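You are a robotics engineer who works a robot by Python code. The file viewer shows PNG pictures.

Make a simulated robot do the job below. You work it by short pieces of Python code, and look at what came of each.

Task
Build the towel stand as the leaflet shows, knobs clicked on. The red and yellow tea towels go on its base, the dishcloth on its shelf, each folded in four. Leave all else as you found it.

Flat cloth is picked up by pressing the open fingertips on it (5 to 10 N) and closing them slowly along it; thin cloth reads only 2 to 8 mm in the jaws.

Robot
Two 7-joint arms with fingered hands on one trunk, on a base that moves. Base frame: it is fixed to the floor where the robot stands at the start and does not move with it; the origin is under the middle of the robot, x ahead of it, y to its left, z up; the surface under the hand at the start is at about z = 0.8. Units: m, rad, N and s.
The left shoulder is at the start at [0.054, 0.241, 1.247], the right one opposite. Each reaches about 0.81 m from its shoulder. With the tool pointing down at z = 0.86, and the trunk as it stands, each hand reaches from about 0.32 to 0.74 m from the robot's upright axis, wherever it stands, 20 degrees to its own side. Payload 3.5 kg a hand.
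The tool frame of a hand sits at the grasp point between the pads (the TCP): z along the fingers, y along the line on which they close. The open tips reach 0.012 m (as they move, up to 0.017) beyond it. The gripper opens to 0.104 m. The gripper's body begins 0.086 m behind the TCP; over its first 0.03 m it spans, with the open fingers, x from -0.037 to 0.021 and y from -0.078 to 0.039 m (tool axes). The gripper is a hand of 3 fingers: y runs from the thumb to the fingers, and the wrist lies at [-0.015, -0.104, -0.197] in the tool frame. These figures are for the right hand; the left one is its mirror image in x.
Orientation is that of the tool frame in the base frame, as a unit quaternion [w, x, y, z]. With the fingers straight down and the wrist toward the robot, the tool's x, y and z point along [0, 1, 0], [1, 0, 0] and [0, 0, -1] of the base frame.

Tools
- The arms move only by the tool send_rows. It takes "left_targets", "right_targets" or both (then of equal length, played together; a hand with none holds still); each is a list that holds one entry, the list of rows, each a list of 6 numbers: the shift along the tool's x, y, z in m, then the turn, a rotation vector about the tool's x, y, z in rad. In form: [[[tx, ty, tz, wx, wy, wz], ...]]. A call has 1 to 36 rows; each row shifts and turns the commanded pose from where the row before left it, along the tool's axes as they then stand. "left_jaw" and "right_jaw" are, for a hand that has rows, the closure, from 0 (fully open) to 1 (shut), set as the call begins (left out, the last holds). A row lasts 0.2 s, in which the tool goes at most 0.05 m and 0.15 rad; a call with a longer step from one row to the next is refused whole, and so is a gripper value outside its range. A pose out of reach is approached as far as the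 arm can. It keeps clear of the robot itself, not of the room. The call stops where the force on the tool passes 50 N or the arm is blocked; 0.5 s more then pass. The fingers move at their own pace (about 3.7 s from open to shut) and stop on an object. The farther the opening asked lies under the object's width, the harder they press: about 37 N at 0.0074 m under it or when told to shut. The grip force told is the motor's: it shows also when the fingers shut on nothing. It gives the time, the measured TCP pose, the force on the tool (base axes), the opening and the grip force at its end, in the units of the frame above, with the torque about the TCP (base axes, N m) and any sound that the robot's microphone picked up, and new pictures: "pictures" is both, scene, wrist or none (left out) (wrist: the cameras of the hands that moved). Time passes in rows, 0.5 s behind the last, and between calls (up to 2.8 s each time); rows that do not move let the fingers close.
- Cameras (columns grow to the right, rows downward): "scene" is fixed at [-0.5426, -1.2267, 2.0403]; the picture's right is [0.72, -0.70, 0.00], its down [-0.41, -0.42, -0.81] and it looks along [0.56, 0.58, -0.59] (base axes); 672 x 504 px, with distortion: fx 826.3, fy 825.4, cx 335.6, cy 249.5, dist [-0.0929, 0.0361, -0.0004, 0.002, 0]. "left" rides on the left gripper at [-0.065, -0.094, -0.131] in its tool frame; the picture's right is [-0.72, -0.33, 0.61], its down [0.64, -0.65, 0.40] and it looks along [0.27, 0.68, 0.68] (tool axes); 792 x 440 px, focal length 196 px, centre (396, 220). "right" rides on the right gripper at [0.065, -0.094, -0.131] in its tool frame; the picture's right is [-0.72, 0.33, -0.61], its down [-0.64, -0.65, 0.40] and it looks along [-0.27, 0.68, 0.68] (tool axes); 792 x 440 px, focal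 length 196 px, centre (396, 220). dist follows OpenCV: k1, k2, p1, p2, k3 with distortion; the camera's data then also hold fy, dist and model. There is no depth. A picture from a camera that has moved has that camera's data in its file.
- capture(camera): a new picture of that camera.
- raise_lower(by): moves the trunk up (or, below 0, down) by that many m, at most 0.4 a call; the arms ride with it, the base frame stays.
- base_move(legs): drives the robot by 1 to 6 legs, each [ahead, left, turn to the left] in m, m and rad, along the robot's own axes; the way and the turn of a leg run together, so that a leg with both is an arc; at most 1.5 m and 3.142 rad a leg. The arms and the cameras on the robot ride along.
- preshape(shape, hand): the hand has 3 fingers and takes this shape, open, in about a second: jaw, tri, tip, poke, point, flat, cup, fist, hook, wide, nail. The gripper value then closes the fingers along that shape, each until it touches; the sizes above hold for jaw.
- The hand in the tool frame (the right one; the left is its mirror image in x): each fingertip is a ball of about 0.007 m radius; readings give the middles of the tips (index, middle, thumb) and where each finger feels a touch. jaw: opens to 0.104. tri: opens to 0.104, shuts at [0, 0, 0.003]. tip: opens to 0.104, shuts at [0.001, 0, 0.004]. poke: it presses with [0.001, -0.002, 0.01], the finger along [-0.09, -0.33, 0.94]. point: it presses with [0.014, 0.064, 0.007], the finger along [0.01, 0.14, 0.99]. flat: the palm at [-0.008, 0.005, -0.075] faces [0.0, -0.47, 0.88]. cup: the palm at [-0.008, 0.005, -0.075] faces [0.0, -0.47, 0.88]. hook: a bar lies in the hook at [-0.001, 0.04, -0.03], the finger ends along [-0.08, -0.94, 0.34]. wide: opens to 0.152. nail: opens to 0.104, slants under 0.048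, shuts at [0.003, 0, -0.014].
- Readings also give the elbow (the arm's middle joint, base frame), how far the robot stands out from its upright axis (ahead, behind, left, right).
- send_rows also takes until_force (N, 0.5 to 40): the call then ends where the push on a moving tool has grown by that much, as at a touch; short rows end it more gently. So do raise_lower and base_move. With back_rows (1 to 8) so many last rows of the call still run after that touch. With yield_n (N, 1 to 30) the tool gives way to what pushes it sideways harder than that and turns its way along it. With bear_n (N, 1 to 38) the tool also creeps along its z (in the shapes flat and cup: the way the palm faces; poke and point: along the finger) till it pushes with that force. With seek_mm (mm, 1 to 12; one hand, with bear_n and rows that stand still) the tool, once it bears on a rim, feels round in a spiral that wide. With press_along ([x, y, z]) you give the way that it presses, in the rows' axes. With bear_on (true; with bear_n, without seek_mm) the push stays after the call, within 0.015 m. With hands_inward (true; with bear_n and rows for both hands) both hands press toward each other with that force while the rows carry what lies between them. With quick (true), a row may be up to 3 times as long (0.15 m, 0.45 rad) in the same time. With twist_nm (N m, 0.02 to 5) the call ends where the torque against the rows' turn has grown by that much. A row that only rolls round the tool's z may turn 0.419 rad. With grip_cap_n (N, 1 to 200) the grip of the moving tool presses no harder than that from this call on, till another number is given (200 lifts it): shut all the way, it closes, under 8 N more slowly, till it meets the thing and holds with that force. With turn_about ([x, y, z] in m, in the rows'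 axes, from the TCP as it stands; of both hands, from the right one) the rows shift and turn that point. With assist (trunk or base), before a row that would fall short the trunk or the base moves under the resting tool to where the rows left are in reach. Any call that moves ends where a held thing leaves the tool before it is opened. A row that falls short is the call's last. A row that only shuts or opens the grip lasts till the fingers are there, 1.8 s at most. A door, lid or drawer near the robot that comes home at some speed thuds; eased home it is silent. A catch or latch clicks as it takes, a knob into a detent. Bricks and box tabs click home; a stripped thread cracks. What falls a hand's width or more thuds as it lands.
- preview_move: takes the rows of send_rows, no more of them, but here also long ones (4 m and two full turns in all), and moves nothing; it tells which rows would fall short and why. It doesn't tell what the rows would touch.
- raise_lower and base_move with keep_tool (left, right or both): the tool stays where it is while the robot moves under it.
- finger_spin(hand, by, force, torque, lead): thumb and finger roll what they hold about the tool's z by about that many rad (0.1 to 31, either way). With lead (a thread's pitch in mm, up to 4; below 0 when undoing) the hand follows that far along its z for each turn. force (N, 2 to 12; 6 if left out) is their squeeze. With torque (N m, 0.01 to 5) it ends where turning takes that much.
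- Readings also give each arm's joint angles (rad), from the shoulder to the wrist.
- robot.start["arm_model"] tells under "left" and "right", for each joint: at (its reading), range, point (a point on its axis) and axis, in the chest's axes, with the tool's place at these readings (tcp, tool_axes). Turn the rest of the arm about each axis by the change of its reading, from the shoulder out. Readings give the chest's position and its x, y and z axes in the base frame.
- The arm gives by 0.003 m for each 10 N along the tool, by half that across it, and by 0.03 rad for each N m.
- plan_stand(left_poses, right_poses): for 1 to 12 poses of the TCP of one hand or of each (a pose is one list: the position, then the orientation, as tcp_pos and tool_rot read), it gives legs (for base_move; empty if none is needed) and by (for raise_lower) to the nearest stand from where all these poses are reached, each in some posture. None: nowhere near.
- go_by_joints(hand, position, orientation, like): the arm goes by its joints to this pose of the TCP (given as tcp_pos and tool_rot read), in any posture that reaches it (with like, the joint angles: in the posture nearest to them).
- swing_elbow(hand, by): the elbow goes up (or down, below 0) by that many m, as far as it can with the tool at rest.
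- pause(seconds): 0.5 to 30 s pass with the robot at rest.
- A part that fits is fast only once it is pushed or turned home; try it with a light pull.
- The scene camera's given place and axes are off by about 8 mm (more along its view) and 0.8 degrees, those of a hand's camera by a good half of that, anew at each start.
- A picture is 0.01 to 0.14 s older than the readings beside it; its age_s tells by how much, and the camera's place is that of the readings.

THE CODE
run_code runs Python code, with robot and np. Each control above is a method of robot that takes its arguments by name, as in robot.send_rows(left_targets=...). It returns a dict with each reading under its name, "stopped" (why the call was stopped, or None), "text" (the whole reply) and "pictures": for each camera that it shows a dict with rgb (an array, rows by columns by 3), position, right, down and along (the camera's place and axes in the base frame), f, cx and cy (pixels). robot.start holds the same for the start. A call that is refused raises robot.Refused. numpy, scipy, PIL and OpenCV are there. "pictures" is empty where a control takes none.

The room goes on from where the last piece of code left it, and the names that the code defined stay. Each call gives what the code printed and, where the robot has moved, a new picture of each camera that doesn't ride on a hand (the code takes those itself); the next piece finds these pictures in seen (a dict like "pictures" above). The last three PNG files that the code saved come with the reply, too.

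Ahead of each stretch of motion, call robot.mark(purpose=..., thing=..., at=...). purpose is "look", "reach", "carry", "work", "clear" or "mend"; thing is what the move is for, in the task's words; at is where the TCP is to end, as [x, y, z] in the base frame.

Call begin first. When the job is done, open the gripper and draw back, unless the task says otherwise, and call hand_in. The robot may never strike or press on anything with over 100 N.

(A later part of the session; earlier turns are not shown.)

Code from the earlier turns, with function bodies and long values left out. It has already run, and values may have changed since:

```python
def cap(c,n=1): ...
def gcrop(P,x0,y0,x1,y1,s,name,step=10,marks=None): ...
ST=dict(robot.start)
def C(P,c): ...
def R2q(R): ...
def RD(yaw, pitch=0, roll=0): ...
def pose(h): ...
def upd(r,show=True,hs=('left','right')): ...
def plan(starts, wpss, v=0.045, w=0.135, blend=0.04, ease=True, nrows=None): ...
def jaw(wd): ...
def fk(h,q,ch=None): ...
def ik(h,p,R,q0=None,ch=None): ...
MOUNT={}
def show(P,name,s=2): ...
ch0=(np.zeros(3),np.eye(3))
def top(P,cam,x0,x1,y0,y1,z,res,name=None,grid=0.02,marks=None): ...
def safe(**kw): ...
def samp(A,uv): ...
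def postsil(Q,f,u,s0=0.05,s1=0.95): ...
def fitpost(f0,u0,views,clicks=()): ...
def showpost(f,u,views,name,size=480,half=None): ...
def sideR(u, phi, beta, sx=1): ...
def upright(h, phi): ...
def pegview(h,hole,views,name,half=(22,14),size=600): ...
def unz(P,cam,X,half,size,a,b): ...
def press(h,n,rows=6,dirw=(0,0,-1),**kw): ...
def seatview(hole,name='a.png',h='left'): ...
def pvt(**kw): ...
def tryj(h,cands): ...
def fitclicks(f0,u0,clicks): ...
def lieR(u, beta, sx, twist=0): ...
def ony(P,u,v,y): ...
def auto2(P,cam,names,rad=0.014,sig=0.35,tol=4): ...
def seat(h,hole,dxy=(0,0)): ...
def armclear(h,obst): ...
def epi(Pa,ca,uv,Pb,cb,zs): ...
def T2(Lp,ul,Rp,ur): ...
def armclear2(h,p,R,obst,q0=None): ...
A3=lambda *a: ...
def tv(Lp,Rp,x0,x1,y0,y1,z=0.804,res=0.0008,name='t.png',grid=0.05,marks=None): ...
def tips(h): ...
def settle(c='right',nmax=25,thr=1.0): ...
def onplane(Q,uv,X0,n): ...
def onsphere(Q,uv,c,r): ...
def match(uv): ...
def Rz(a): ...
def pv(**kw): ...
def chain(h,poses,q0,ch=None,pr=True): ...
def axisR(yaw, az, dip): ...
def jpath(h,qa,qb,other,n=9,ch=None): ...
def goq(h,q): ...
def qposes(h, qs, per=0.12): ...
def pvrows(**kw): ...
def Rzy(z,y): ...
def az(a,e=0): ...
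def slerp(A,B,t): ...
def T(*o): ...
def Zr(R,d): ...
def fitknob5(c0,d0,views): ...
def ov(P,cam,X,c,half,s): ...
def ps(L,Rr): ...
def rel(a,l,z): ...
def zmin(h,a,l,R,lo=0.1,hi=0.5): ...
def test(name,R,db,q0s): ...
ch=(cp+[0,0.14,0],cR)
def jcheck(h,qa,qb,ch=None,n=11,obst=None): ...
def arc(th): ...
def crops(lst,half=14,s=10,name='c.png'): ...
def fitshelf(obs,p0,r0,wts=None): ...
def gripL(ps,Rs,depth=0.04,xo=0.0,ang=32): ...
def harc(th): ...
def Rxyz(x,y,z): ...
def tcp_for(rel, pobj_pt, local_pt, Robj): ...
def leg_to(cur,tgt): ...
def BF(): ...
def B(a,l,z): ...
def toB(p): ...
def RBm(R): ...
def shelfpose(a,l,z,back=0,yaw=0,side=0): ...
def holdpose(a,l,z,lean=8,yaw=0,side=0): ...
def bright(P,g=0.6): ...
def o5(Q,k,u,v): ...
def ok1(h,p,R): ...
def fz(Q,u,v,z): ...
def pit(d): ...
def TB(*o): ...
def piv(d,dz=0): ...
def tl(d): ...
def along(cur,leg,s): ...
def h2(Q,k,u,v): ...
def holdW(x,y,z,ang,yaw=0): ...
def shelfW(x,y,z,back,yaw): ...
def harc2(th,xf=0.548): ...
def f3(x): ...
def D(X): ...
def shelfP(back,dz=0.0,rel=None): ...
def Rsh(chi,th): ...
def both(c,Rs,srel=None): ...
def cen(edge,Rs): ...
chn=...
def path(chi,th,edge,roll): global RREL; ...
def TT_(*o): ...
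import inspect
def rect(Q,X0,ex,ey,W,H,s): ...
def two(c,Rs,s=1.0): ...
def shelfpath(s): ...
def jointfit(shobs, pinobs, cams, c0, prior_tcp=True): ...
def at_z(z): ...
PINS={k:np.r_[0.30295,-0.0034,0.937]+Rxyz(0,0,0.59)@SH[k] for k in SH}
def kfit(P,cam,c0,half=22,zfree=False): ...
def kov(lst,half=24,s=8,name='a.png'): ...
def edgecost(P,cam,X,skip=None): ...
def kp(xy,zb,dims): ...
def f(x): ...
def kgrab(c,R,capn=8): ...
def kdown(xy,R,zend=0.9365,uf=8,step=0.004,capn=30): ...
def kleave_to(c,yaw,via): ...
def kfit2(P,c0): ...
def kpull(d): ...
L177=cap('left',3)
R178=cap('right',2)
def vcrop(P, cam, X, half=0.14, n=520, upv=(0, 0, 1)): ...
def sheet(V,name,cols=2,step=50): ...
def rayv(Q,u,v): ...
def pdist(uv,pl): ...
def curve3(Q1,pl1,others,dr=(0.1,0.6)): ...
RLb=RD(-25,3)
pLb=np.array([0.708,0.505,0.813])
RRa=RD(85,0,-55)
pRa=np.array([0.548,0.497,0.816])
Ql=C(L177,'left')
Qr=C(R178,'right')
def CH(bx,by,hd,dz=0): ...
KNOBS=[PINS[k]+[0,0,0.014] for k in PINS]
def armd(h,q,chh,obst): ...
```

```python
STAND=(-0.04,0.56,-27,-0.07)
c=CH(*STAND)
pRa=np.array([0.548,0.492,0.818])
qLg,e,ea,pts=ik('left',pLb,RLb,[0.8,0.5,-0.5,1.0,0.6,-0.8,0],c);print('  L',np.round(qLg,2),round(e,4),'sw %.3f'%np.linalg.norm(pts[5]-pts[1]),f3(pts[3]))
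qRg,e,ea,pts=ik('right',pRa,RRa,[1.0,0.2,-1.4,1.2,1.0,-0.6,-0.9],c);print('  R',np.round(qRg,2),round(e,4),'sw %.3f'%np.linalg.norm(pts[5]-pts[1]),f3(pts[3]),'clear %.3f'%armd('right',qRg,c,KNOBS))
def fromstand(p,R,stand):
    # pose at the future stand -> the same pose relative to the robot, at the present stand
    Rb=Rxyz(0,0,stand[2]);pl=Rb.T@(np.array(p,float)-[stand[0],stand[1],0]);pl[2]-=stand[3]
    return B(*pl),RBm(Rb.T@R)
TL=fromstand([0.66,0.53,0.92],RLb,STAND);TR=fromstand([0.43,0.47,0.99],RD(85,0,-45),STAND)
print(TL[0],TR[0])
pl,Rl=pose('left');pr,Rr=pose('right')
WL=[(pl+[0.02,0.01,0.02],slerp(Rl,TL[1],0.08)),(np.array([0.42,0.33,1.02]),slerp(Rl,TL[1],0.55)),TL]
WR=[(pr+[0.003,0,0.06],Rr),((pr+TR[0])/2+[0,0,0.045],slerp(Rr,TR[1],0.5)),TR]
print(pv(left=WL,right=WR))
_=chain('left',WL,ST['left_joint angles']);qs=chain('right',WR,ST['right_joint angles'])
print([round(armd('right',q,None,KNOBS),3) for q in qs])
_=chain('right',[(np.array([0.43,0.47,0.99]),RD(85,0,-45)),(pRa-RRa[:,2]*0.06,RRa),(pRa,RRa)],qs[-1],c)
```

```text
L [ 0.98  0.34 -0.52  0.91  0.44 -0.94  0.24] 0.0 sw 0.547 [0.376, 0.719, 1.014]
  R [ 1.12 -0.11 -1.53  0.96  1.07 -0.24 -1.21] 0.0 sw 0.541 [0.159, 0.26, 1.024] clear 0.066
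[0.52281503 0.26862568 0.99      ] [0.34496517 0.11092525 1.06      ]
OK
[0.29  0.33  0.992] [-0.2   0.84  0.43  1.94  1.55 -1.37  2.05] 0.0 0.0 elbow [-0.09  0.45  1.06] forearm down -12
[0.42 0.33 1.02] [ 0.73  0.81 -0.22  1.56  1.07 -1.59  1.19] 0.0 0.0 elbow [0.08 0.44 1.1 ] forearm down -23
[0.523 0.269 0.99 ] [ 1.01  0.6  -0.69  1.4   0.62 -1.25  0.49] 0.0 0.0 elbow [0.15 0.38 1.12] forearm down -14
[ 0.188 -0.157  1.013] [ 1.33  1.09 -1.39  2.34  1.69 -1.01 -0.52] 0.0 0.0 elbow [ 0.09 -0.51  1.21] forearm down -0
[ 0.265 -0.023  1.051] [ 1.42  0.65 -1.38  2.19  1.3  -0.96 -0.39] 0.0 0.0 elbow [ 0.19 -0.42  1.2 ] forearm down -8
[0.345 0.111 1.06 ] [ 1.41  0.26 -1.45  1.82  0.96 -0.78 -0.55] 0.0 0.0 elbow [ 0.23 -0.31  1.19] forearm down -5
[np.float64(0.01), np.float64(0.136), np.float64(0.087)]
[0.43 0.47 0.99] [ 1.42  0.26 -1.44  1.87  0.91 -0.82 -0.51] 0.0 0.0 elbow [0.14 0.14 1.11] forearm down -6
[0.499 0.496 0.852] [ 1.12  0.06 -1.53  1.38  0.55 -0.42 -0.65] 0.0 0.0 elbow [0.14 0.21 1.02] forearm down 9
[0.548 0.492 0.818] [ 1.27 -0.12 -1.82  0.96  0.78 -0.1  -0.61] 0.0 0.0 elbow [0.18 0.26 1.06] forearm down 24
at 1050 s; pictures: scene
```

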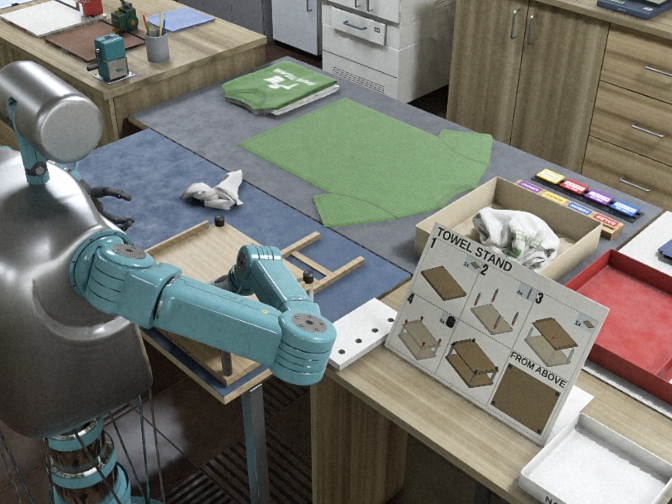

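```python
pr,Rr=pose('right')
robot.mark(purpose='clear',thing='knob',at=[float(pr[0]),float(pr[1]),1.01])
r=upd(robot.send_rows(right_targets=[[[0,0,-0.004,0,0,0],[0,0,-0.003,0,0,0],[0.]*6,[0.]*6,[0.]*6]],right_jaw=jaw(0.04)),True,('right',))
assert r['right_width']>0.03
robot.mark(purpose='reach',thing='dishcloth',at=[float(v) for v in TR[0]])
r=safe(left=WL,right=WR,v=0.04,w=0.13,blend=0.03,left_jaw=jaw(0.03))
print(r['left_joint angles'],r['right_joint angles'])
r=upd(robot.preshape(shape='jaw',hand='right'),True,('right',))
S180=cap('scene',3);gcrop(S180,120,190,340,400,5,'s.png',20)
```

```text
t 1051.3 stopped: None
  right [ 0.1848 -0.1581  0.9535] yaw 95.2 z [ 0.  0. -1.] F [-0.9, 0.4, -0.2] w 0.0416 g 0.0
  | left_mean force: [-3.22, 3.3, -4.07] | right_mean force: [-0.77, 0.3, -0.25] | right joints allow a turn about the tool's z of: [0.524, -3.491]
t 1055.9 stopped: None
  left [0.5225 0.2678 0.9898] yaw 1.5 z [ 0.05  0.01 -1.  ] F [1.3, 1.4, -1.3] w 0.031 g 0.0
  right [0.3449 0.1116 1.0593] yaw 111.9 z [ 0.65  0.27 -0.71] F [-1.1, -0.4, 1.3] w 0.0414 g 0.1
  | left joints allow a turn about the tool's z of: [1.222, -1.571] | right joints allow a turn about the tool's z of: [1.571, -3.142]
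[1.044, 0.639, -0.775, 1.403, 0.66, -1.223, 0.529] [1.414, 0.264, -1.452, 1.826, 0.955, -0.777, -0.543]
t 1056.8 stopped: None
  right [0.3451 0.1111 1.0593] yaw 111.9 z [ 0.65  0.27 -0.71] F [-1.0, -0.1, 1.5] w 0.0939 g 0.0
at 1058 s; pictures: scene, s.png
```

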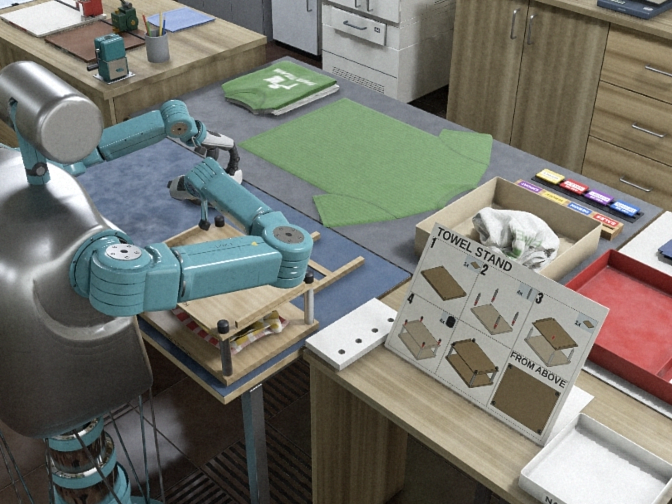

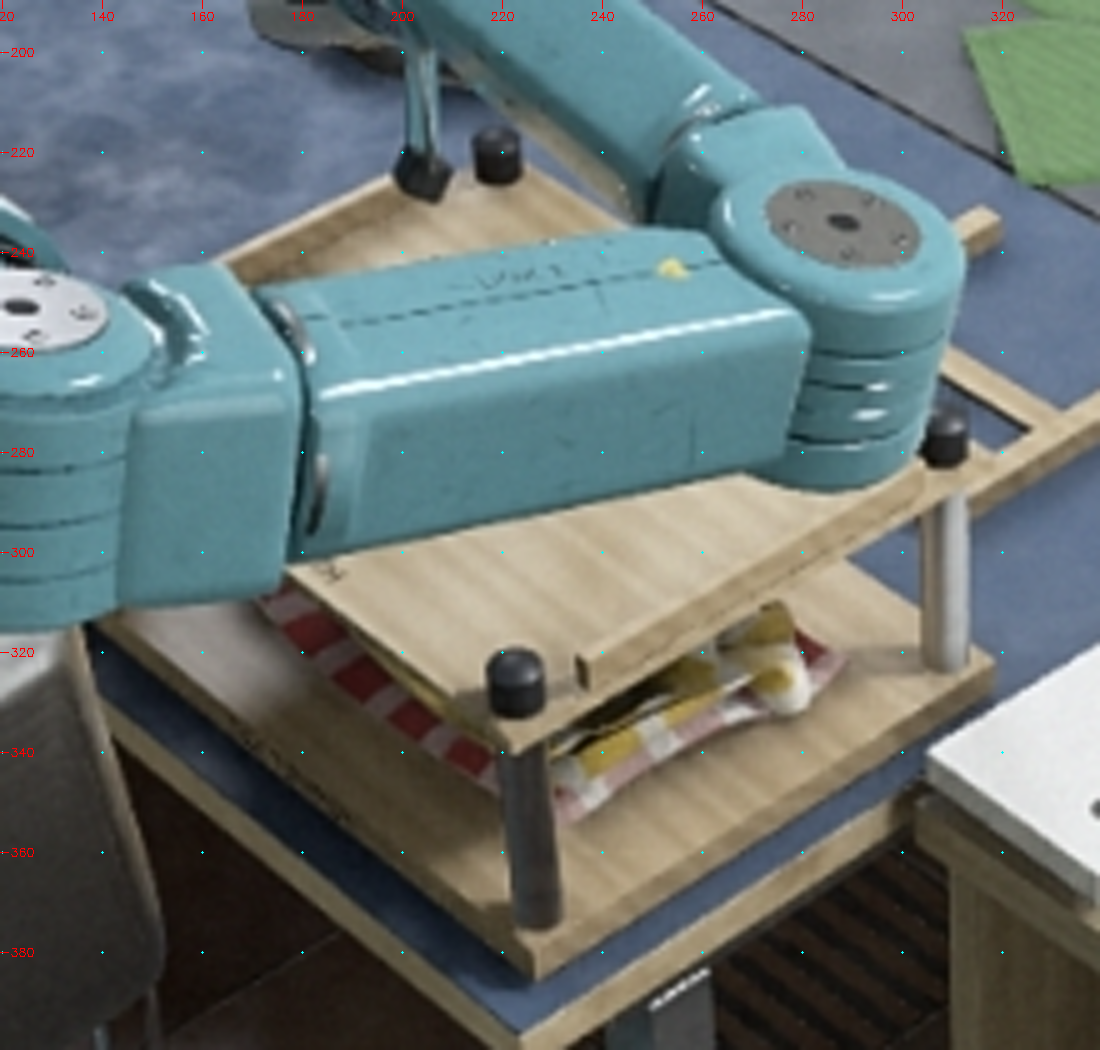

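```python
cur=ST['robot x, y, heading'];leg=leg_to(cur,[STAND[0],STAND[1],np.radians(STAND[2])]);print(leg)
robot.mark(purpose='reach',thing='dishcloth',at=[0.43,0.47,0.99])
r=upd(robot.base_move(legs=[leg]),True,('left','right'));print(r['robot x, y, heading'])
assert not r['stopped']
r=upd(robot.raise_lower(by=-0.07),True,('left','right'));print(r['chest position'],r['right_elbow'],r['right_joint angles'],r['left_joint angles'])
R181=cap('right',3);L181=cap('left',3);S181=cap('scene',3)
show(R181,'r.png',2);show(L181,'l.png',2)
```

```text
[-0.06396454013604062, 0.588562685880009, -0.47023889803846897]
t 1062.1 stopped: None
  left [0.6543 0.5297 0.9897] yaw -25.2 z [ 0.05 -0.02 -1.  ] F [1.8, 0.2, -0.2] w 0.031 g 0.1
  right [0.4256 0.4696 1.0594] yaw 85.3 z [ 0.7  -0.06 -0.71] F [-1.1, 0.9, 1.4] w 0.0957 g 0.0
[-0.0435, 0.5623, -0.463]
t 1063.8 stopped: None
  left [0.6545 0.5304 0.9216] yaw -25.2 z [ 0.05 -0.02 -1.  ] F [1.5, 0.8, -1.5] w 0.031 g 0.0
  right [0.4252 0.4703 0.9904] yaw 85.2 z [ 0.7  -0.06 -0.71] F [-0.4, 1.0, 1.3] w 0.0957 g 0.1
[0.0008, 0.5383, 1.1871] [0.14, 0.148, 1.077] [1.321, 0.243, -1.309, 1.895, 0.881, -0.929, -0.588] [0.925, 0.541, -0.48, 1.513, 0.511, -1.363, 0.407]
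at 1067 s; pictures: scene, r.png, l.png
```

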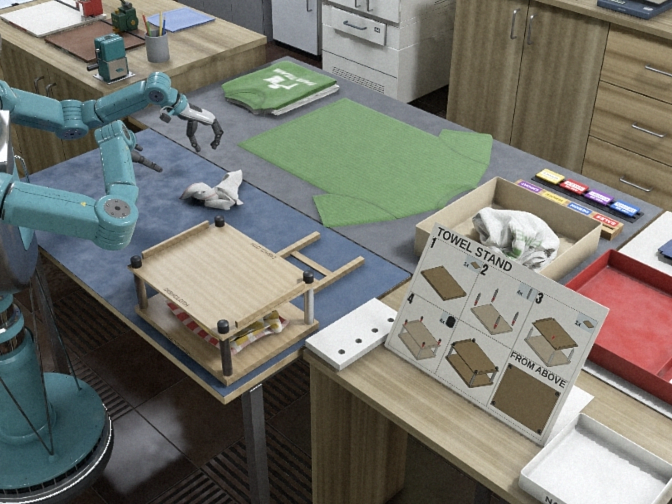

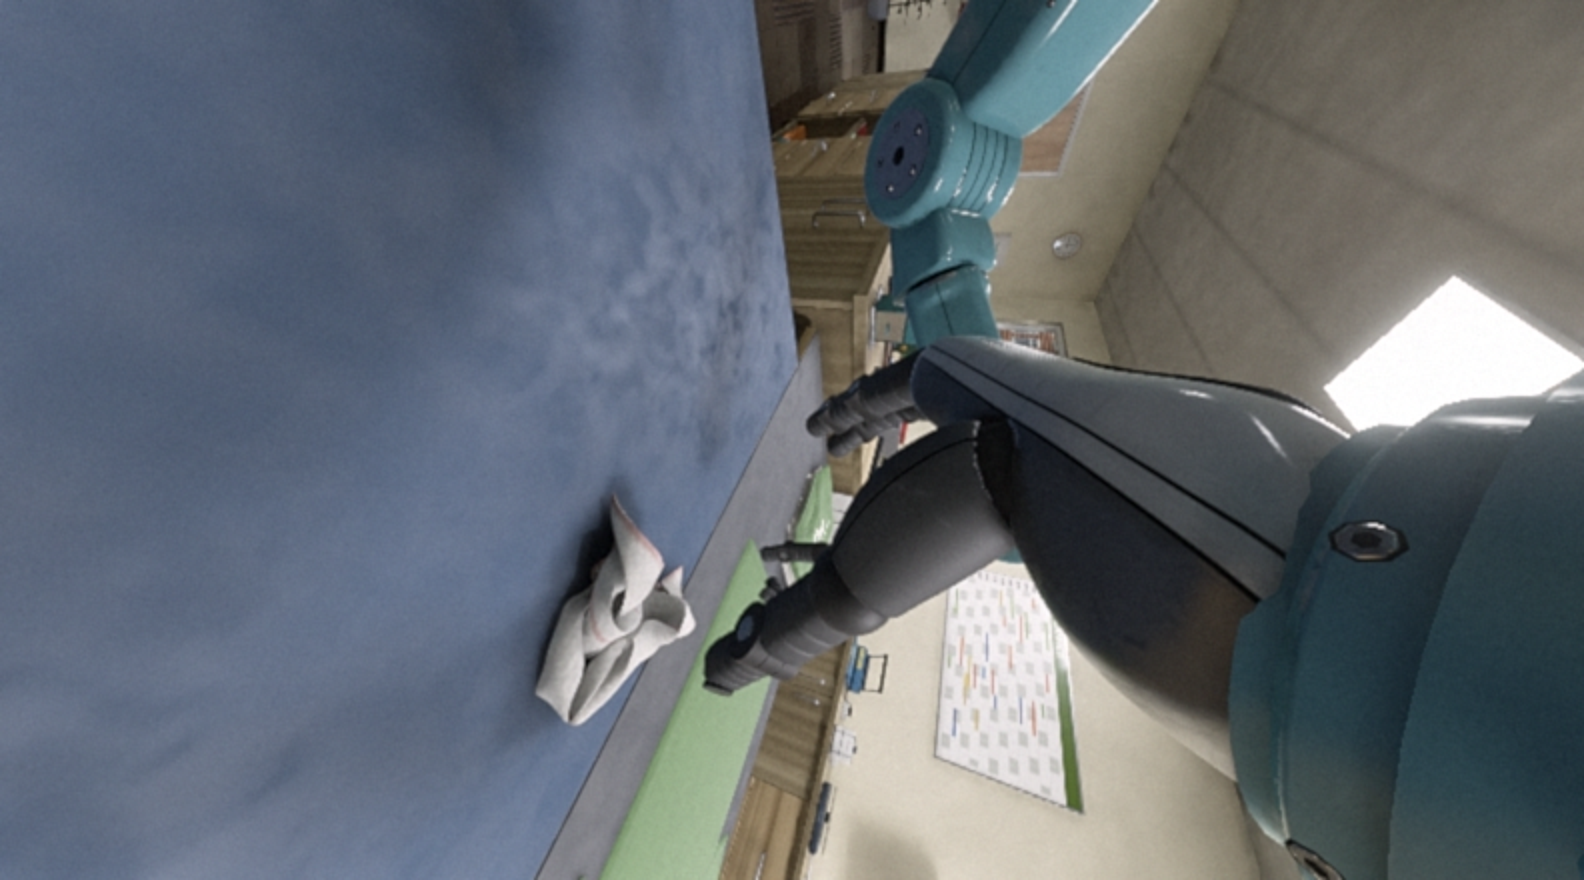

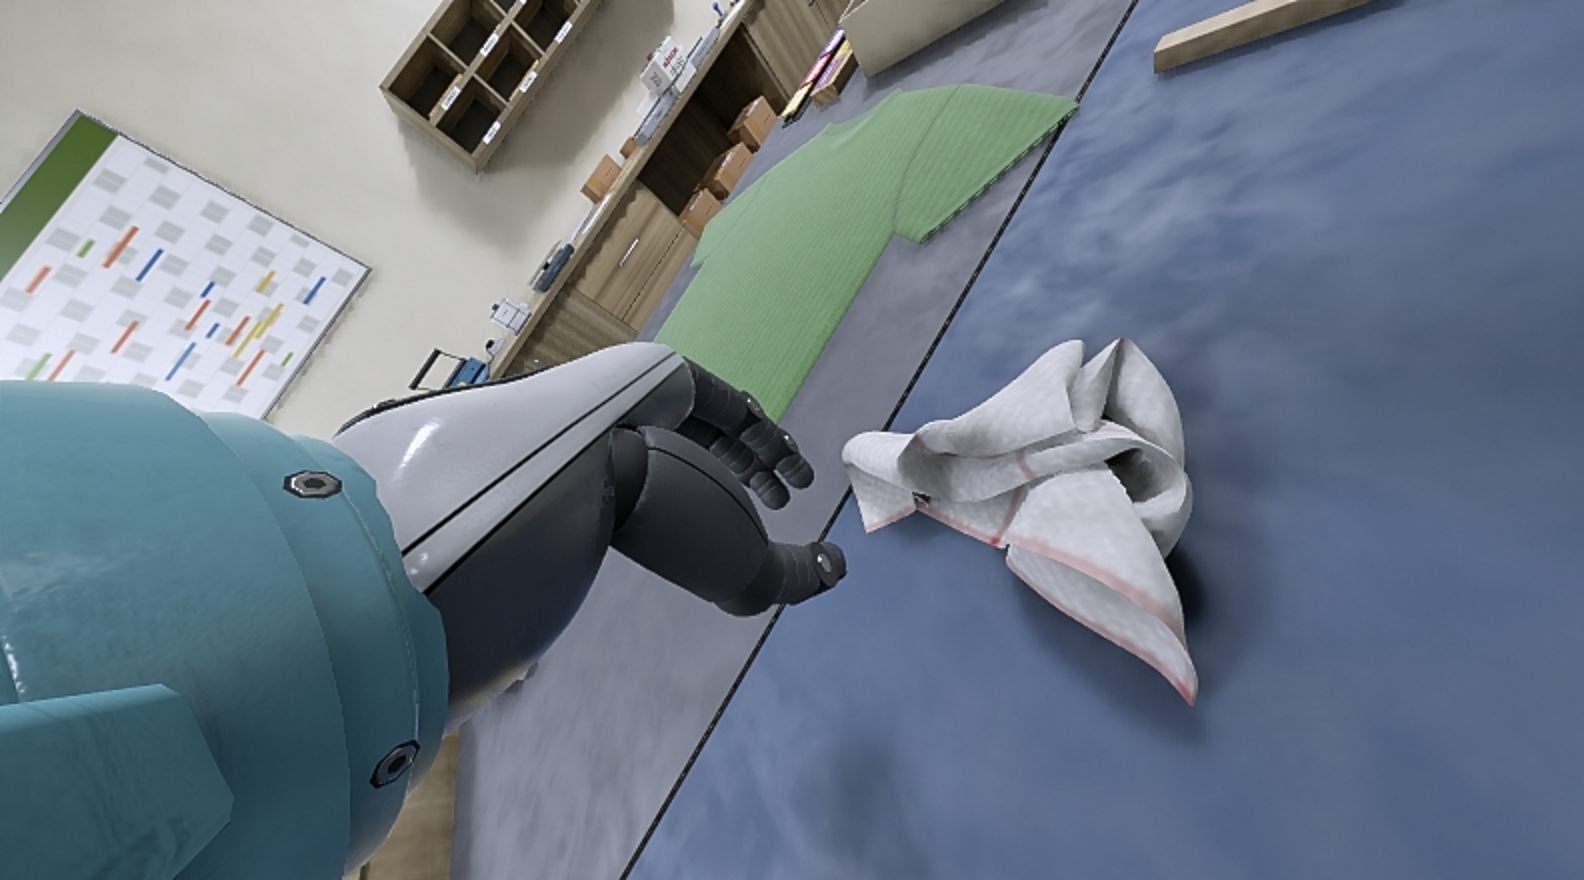

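```python
gcrop(L181,410,155,610,365,6,'a.png',10)
top(L181,'left',0.50,0.78,0.40,0.56,0.803,0.00025,'b.png',0.02)
Q=C(L181,'left');Qr=C(R181,'right');print(f3(Q['position']),f3(Qr['position']))
print('A',T((Q,596.5,353),(Qr,307,247)),'B',T((Q,433,265.5),(Qr,341,283)))
```

```text
[0.537, 0.513, 1.047] [0.284, 0.389, 1.032]
A (array([0.532, 0.511, 0.808]), [[0.0, 0.1], [-0.0, 0.0]]) B (array([0.7  , 0.526, 0.804]), [[-0.0, 0.8], [-0.0, 0.5]])
at 1067 s; pictures: a.png, b.png
```

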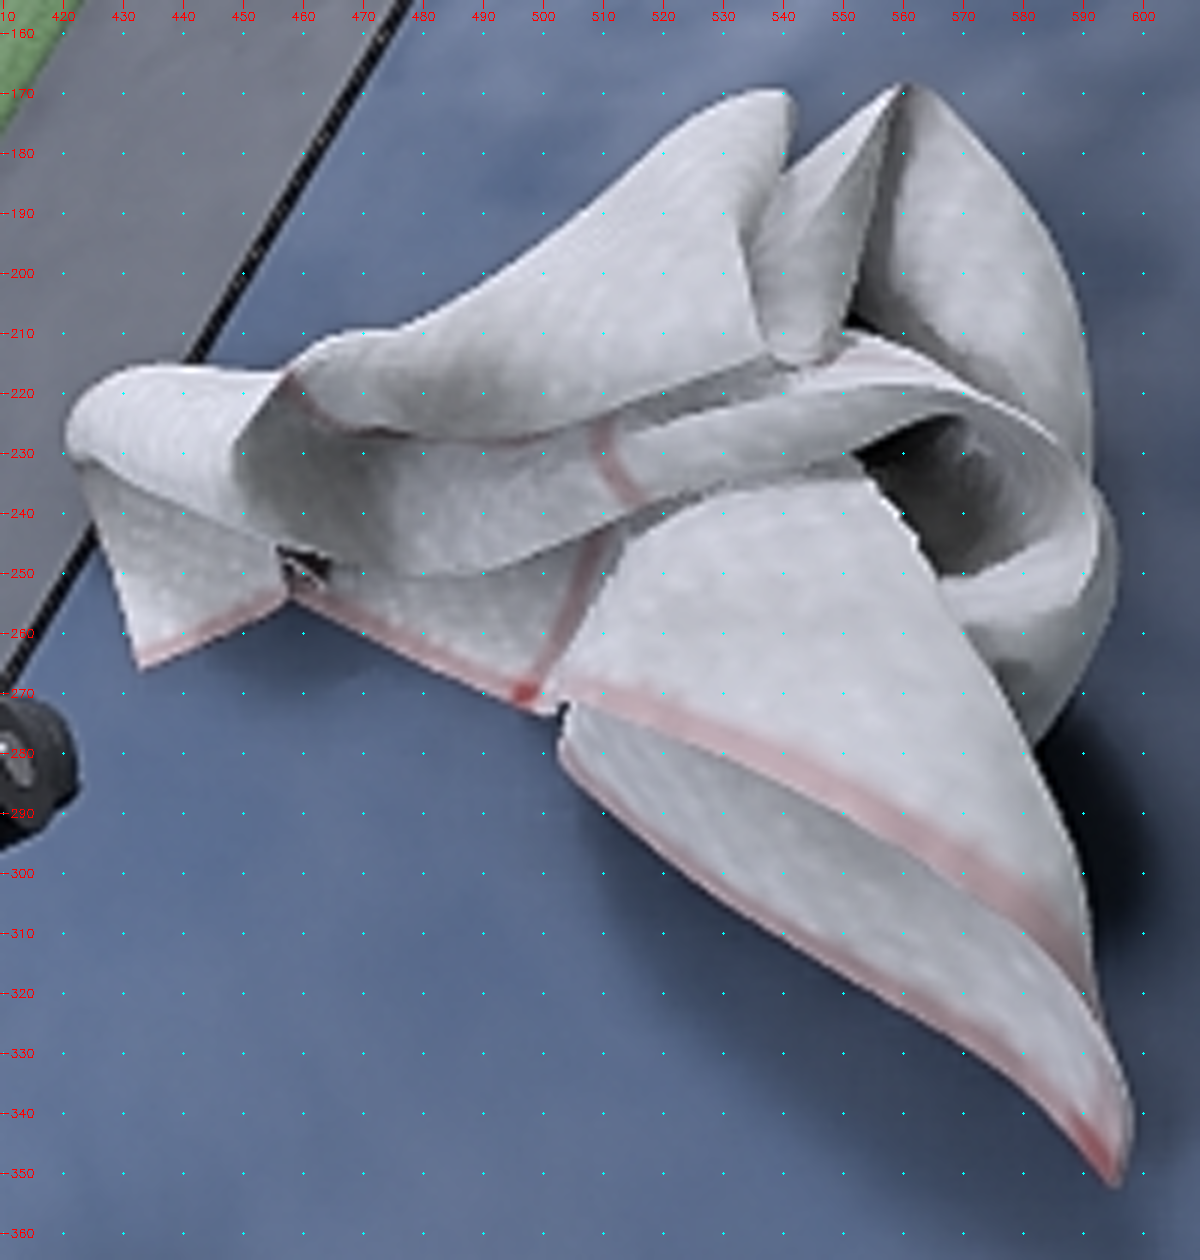

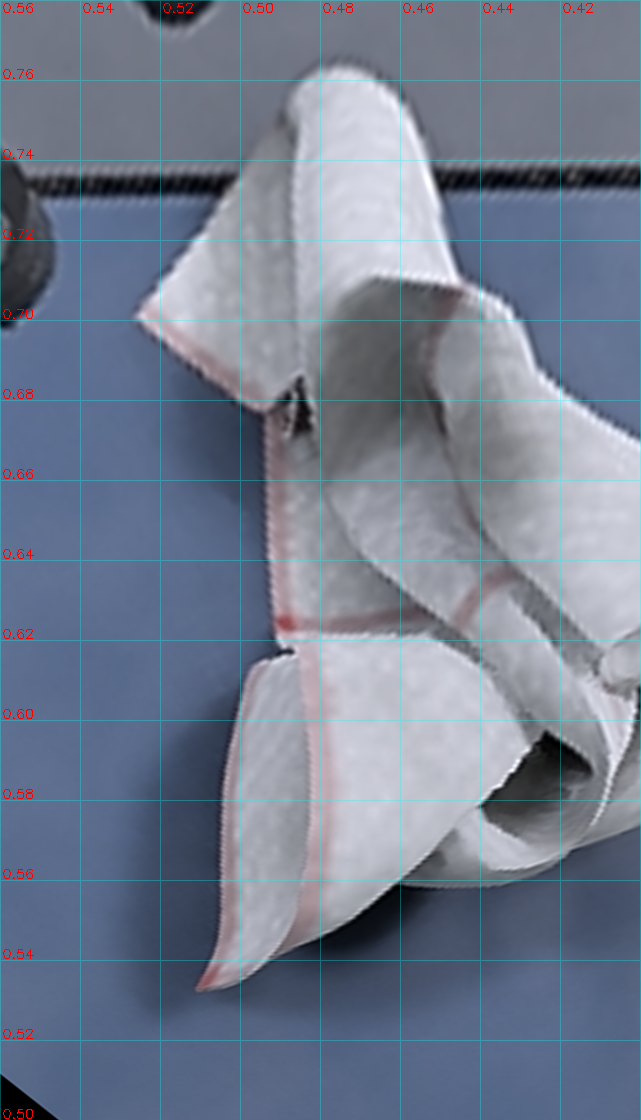

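```python
names=[k for k,v in globals().items() if isinstance(v,dict) and 'rgb' in v and k[0] in 'LR' and k[1:].isdigit()]
J=np.array([0.612,0.49,0.82]);out=[]
for k in names:
    P=globals()[k];d=J-np.array(P['position']);z=d@np.array(P['along'])
    if z<0.05 or P['position'][1]<0.55: continue
    u=P['cx']+P['f']*(d@np.array(P['right']))/z;v=P['cy']+P['f']*(d@np.array(P['down']))/z
    if 10<u<780 and 10<v<430:
        uu=u if k[0]=='R' else 792-u
        occ=(uu>365 and v>165+0.1*(uu-450) and v<310+0.55*max(0,uu-430))
        if not occ: out.append((round(float(np.linalg.norm(d)*(z/np.linalg.norm(d))**1.5),2),k,f3(P['position']),int(u),int(v)))
out=sorted(out)
for o in out[:16]: print(o)
VJ={o[1]:vcrop(globals()[o[1]],'right' if o[1][0]=='R' else 'left',J,0.10,520) for o in out[:12]}
sheet(VJ,'a.png',3)
```

```text
(0.2, 'L37', [0.367, 0.762, 0.942], 504, 12)
(0.22, 'L14', [0.114, 0.606, 0.944], 186, 413)
(0.23, 'L35', [0.376, 0.756, 1.011], 508, 50)
(0.23, 'R49', [0.265, 0.733, 1.398], 43, 308)
(0.23, 'R50', [0.265, 0.733, 1.398], 43, 308)
(0.26, 'R66', [0.308, 0.565, 0.934], 458, 109)
(0.28, 'L13', [0.113, 0.613, 1.018], 241, 396)
(0.29, 'L49', [0.312, 0.753, 1.093], 588, 245)
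(0.29, 'L62', [0.255, 0.773, 1.216], 597, 65)
(0.32, 'L88', [0.18, 1.016, 1.178], 657, 350)
(0.32, 'L89', [0.18, 1.016, 1.178], 657, 350)
(0.33, 'L67', [0.263, 0.81, 1.08], 473, 51)
(0.34, 'L24', [0.107, 0.668, 1.205], 549, 46)
(0.34, 'L6', [0.088, 0.757, 0.936], 477, 407)
(0.36, 'L10', [0.115, 0.643, 1.092], 284, 371)
(0.36, 'R67', [0.324, 0.559, 1.086], 365, 154)
at 1067 s; pictures: a.png
```

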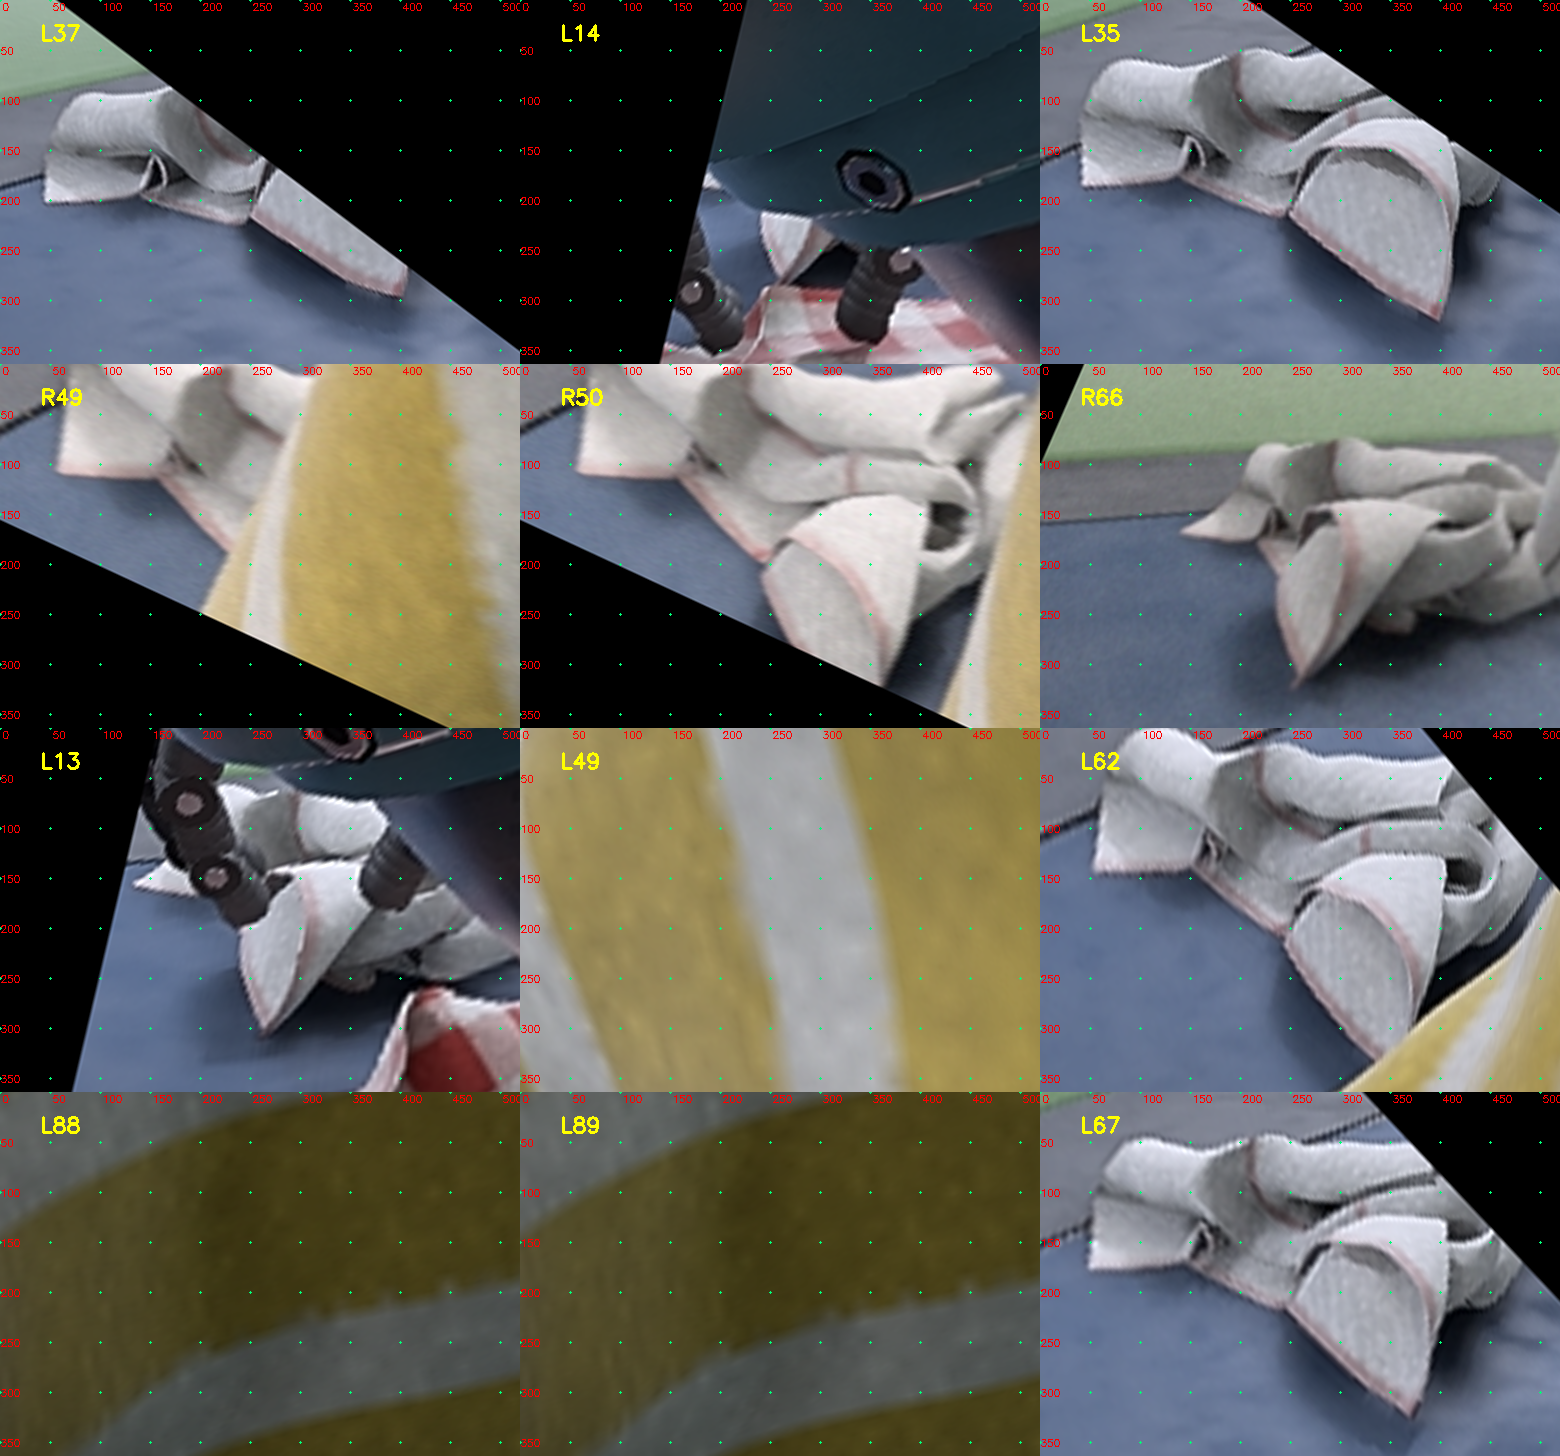

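```python
import types
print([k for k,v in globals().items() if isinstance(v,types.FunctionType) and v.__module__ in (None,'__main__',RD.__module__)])
qR0=ST['right_joint angles']
for yaw,roll in [(-60,60),(-60,70),(-70,60),(-70,70),(-80,60),(-80,50)]:
    R=RD(yaw,0,roll);p=np.array([0.551,0.494,0.819])
    R0=pose('right')[1]
    mid=[(np.array([0.43,0.46,0.97]),RD(40,0,-15)),(np.array([0.44,0.46,0.93]),RD(-10,0,15)),(p-R[:,2]*0.08+[0,0,0.02],RD(yaw+8,0,roll-10)),(p,R)]
    qs=chain('right',mid,qR0,pr=False);q,e,ea,pts=ik('right',p,R,qs[-1])
    print(yaw,roll,np.round(q,2),round(e,4),'sw %.3f'%np.linalg.norm(pts[5]-pts[1]),'elbow',f3(pts[3]),'wrist',f3(pts[5]),'clear %.3f'%armd('right',q,None,KNOBS),pv(right=mid))
```

```text
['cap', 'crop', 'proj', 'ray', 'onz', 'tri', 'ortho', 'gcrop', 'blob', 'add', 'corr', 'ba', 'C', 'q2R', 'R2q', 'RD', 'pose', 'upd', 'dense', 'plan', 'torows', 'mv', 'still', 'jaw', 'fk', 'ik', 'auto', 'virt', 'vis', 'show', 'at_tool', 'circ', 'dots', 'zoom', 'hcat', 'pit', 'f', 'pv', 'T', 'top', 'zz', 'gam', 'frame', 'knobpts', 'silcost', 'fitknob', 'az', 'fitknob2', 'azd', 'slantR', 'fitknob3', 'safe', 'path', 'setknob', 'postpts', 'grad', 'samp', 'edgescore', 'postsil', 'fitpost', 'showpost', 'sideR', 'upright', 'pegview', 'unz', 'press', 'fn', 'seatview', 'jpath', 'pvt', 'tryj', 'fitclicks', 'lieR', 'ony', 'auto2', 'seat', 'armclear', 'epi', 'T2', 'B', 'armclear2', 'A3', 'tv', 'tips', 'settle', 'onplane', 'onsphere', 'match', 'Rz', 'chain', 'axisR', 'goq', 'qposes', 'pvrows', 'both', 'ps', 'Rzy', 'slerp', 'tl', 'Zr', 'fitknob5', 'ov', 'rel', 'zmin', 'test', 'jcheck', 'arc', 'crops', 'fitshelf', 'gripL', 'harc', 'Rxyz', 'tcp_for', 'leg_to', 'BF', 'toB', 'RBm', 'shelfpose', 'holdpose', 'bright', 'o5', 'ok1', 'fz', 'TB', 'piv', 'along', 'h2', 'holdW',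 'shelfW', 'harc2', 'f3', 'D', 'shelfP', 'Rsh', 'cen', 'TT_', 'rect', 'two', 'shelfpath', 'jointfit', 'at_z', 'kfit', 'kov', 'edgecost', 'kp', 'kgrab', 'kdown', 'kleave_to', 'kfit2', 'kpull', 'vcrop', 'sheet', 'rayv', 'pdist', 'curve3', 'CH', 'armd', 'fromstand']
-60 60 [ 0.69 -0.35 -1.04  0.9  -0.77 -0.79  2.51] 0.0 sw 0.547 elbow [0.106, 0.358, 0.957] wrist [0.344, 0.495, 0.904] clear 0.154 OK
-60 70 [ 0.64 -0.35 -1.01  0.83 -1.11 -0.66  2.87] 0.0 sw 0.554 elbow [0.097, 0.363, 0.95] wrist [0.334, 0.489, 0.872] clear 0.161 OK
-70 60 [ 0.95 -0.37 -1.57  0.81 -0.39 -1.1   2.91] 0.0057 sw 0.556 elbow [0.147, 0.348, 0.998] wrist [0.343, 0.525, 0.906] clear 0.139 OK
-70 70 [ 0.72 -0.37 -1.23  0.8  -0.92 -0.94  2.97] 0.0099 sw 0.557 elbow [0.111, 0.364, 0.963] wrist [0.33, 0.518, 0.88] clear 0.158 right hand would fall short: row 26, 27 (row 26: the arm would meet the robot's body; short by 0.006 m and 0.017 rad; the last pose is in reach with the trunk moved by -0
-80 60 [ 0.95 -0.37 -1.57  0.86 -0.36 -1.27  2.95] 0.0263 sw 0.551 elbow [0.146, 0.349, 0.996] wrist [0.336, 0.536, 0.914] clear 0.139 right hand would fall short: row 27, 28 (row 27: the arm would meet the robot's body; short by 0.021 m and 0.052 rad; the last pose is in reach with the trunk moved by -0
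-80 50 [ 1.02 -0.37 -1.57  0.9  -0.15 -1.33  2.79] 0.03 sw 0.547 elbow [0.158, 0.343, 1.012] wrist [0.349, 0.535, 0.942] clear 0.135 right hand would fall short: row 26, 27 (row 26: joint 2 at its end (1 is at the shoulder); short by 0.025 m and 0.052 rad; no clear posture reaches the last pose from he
at 1072 s; pictures: scene
```

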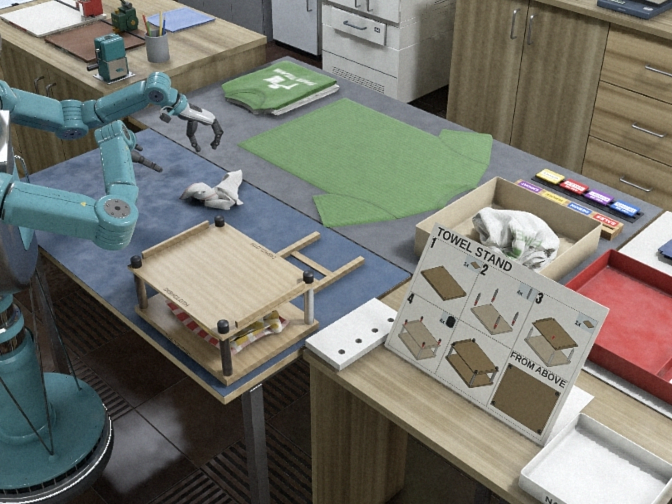

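```python
RLb=RD(-25,3);pLb=np.array([0.706,0.506,0.813])
RRa=RD(-65,0,64);pRa=np.array([0.547,0.490,0.821]);apv=np.array([0.9,0.27,-0.33])
pl,Rl=pose('left');pr,Rr=pose('right')
WR=[(np.array([0.43,0.46,0.97]),RD(40,0,-15)),(np.array([0.45,0.46,0.92]),RD(-10,0,15)),(pRa-apv*0.075+[0,0,0.015],RD(-55,0,52)),(pRa-apv*0.04,RRa)]
WL=[(pl*0.8+pLb*0.2+[0.005,0,0.01],RLb),(pl*0.5+pLb*0.5+[0.012,0,0.012],RLb),(pLb+[0,0.004,0.045],RLb),(pLb+[0,0.002,0.022],RLb)]
print(pv(left=WL,right=WR),pv(left=WL+[(pLb,RLb)],right=WR+[(pRa,RRa)]))
qs=chain('right',WR+[(pRa,RRa)],ST['right_joint angles']);print([round(armd('right',q,None,KNOBS),3) for q in qs])
```

```text
OK OK
[0.43 0.46 0.97] [ 1.3   0.02 -1.2   1.68  0.76 -1.39  0.21] 0.0 0.0 elbow [0.17 0.21 1.07] forearm down -19
[0.45 0.46 0.92] [ 1.01 -0.05 -1.03  1.61  0.4  -1.45  0.99] 0.0 0.0 elbow [0.14 0.24 1.  ] forearm down -22
[0.48  0.47  0.861] [ 0.55 -0.12 -1.01  1.55 -0.46 -1.09  1.98] 0.0 0.0 elbow [0.05 0.31 0.92] forearm down -11
[0.511 0.479 0.834] [ 0.55 -0.24 -1.06  1.2  -0.85 -0.93  2.53] 0.0 0.0 elbow [0.07 0.34 0.93] forearm down 4
[0.547 0.49  0.821] [ 0.67 -0.37 -1.06  0.87 -0.91 -0.84  2.7 ] 0.0 0.0 elbow [0.1  0.37 0.96] forearm down 13
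[np.float64(0.068), np.float64(0.045), np.float64(0.139), np.float64(0.158), np.float64(0.162)]
at 1074 s; pictures: scene
```

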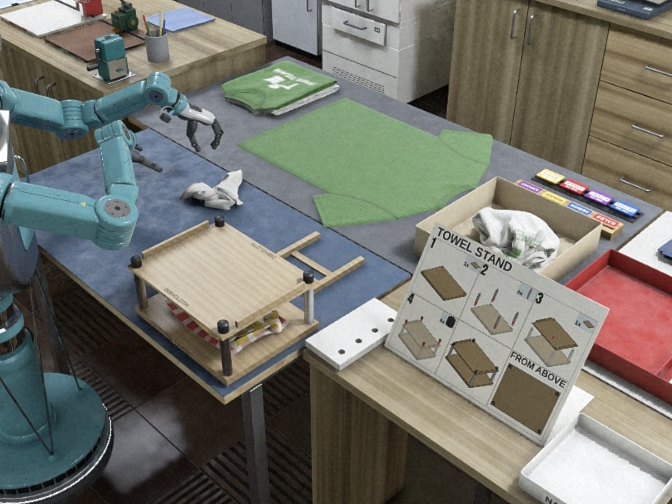

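```python
WR=[(np.array([0.44,0.48,0.99]),RD(40,0,-15)),(np.array([0.46,0.475,0.95]),RD(-15,0,18)),(pRa-apv*0.07+[0,0,0.025],RD(-55,0,52)),(pRa-apv*0.04,RRa)]
D_=plan({'right':pose('right')},{'right':WR})['right'];qs=chain('right',D_,ST['right_joint angles'],pr=False);print(min(armd('right',q,None,KNOBS) for q in qs))
robot.mark(purpose='reach',thing='dishcloth',at=[float(v) for v in WR[-1][0]])
r=safe(left=WL,right=WR,v=0.035,w=0.12,blend=0.02,left_jaw=jaw(0.027),right_jaw=jaw(0.036))
print(r['left_joint angles'],r['right_joint angles'],r['right_elbow'])
R182=cap('right',2);L182=cap('left',2)
show(R182,'r.png',2);show(L182,'l.png',2)
```

```text
0.056823651893946406
t 1081.3 stopped: None
  left [0.7059 0.5077 0.8322] yaw -25.2 z [ 0.05 -0.02 -1.  ] F [1.8, 0.0, -0.4] w 0.0264 g 0.1
  right [0.512  0.4782 0.8332] yaw -65.0 z [ 0.81  0.38 -0.44] F [1.5, 1.6, 0.8] w 0.0363 g 0.0
  | left joints allow a turn about the tool's z of: [0.698, -1.047] | right joints allow a turn about the tool's z of: [0.698, -4.014]
[0.995, 0.384, -0.534, 1.005, 0.468, -1.005, 0.269] [0.801, -0.154, -1.417, 1.197, -0.585, -1.115, 2.777] [0.108, 0.298, 0.954]
at 1081 s; pictures: scene, r.png, l.png
```

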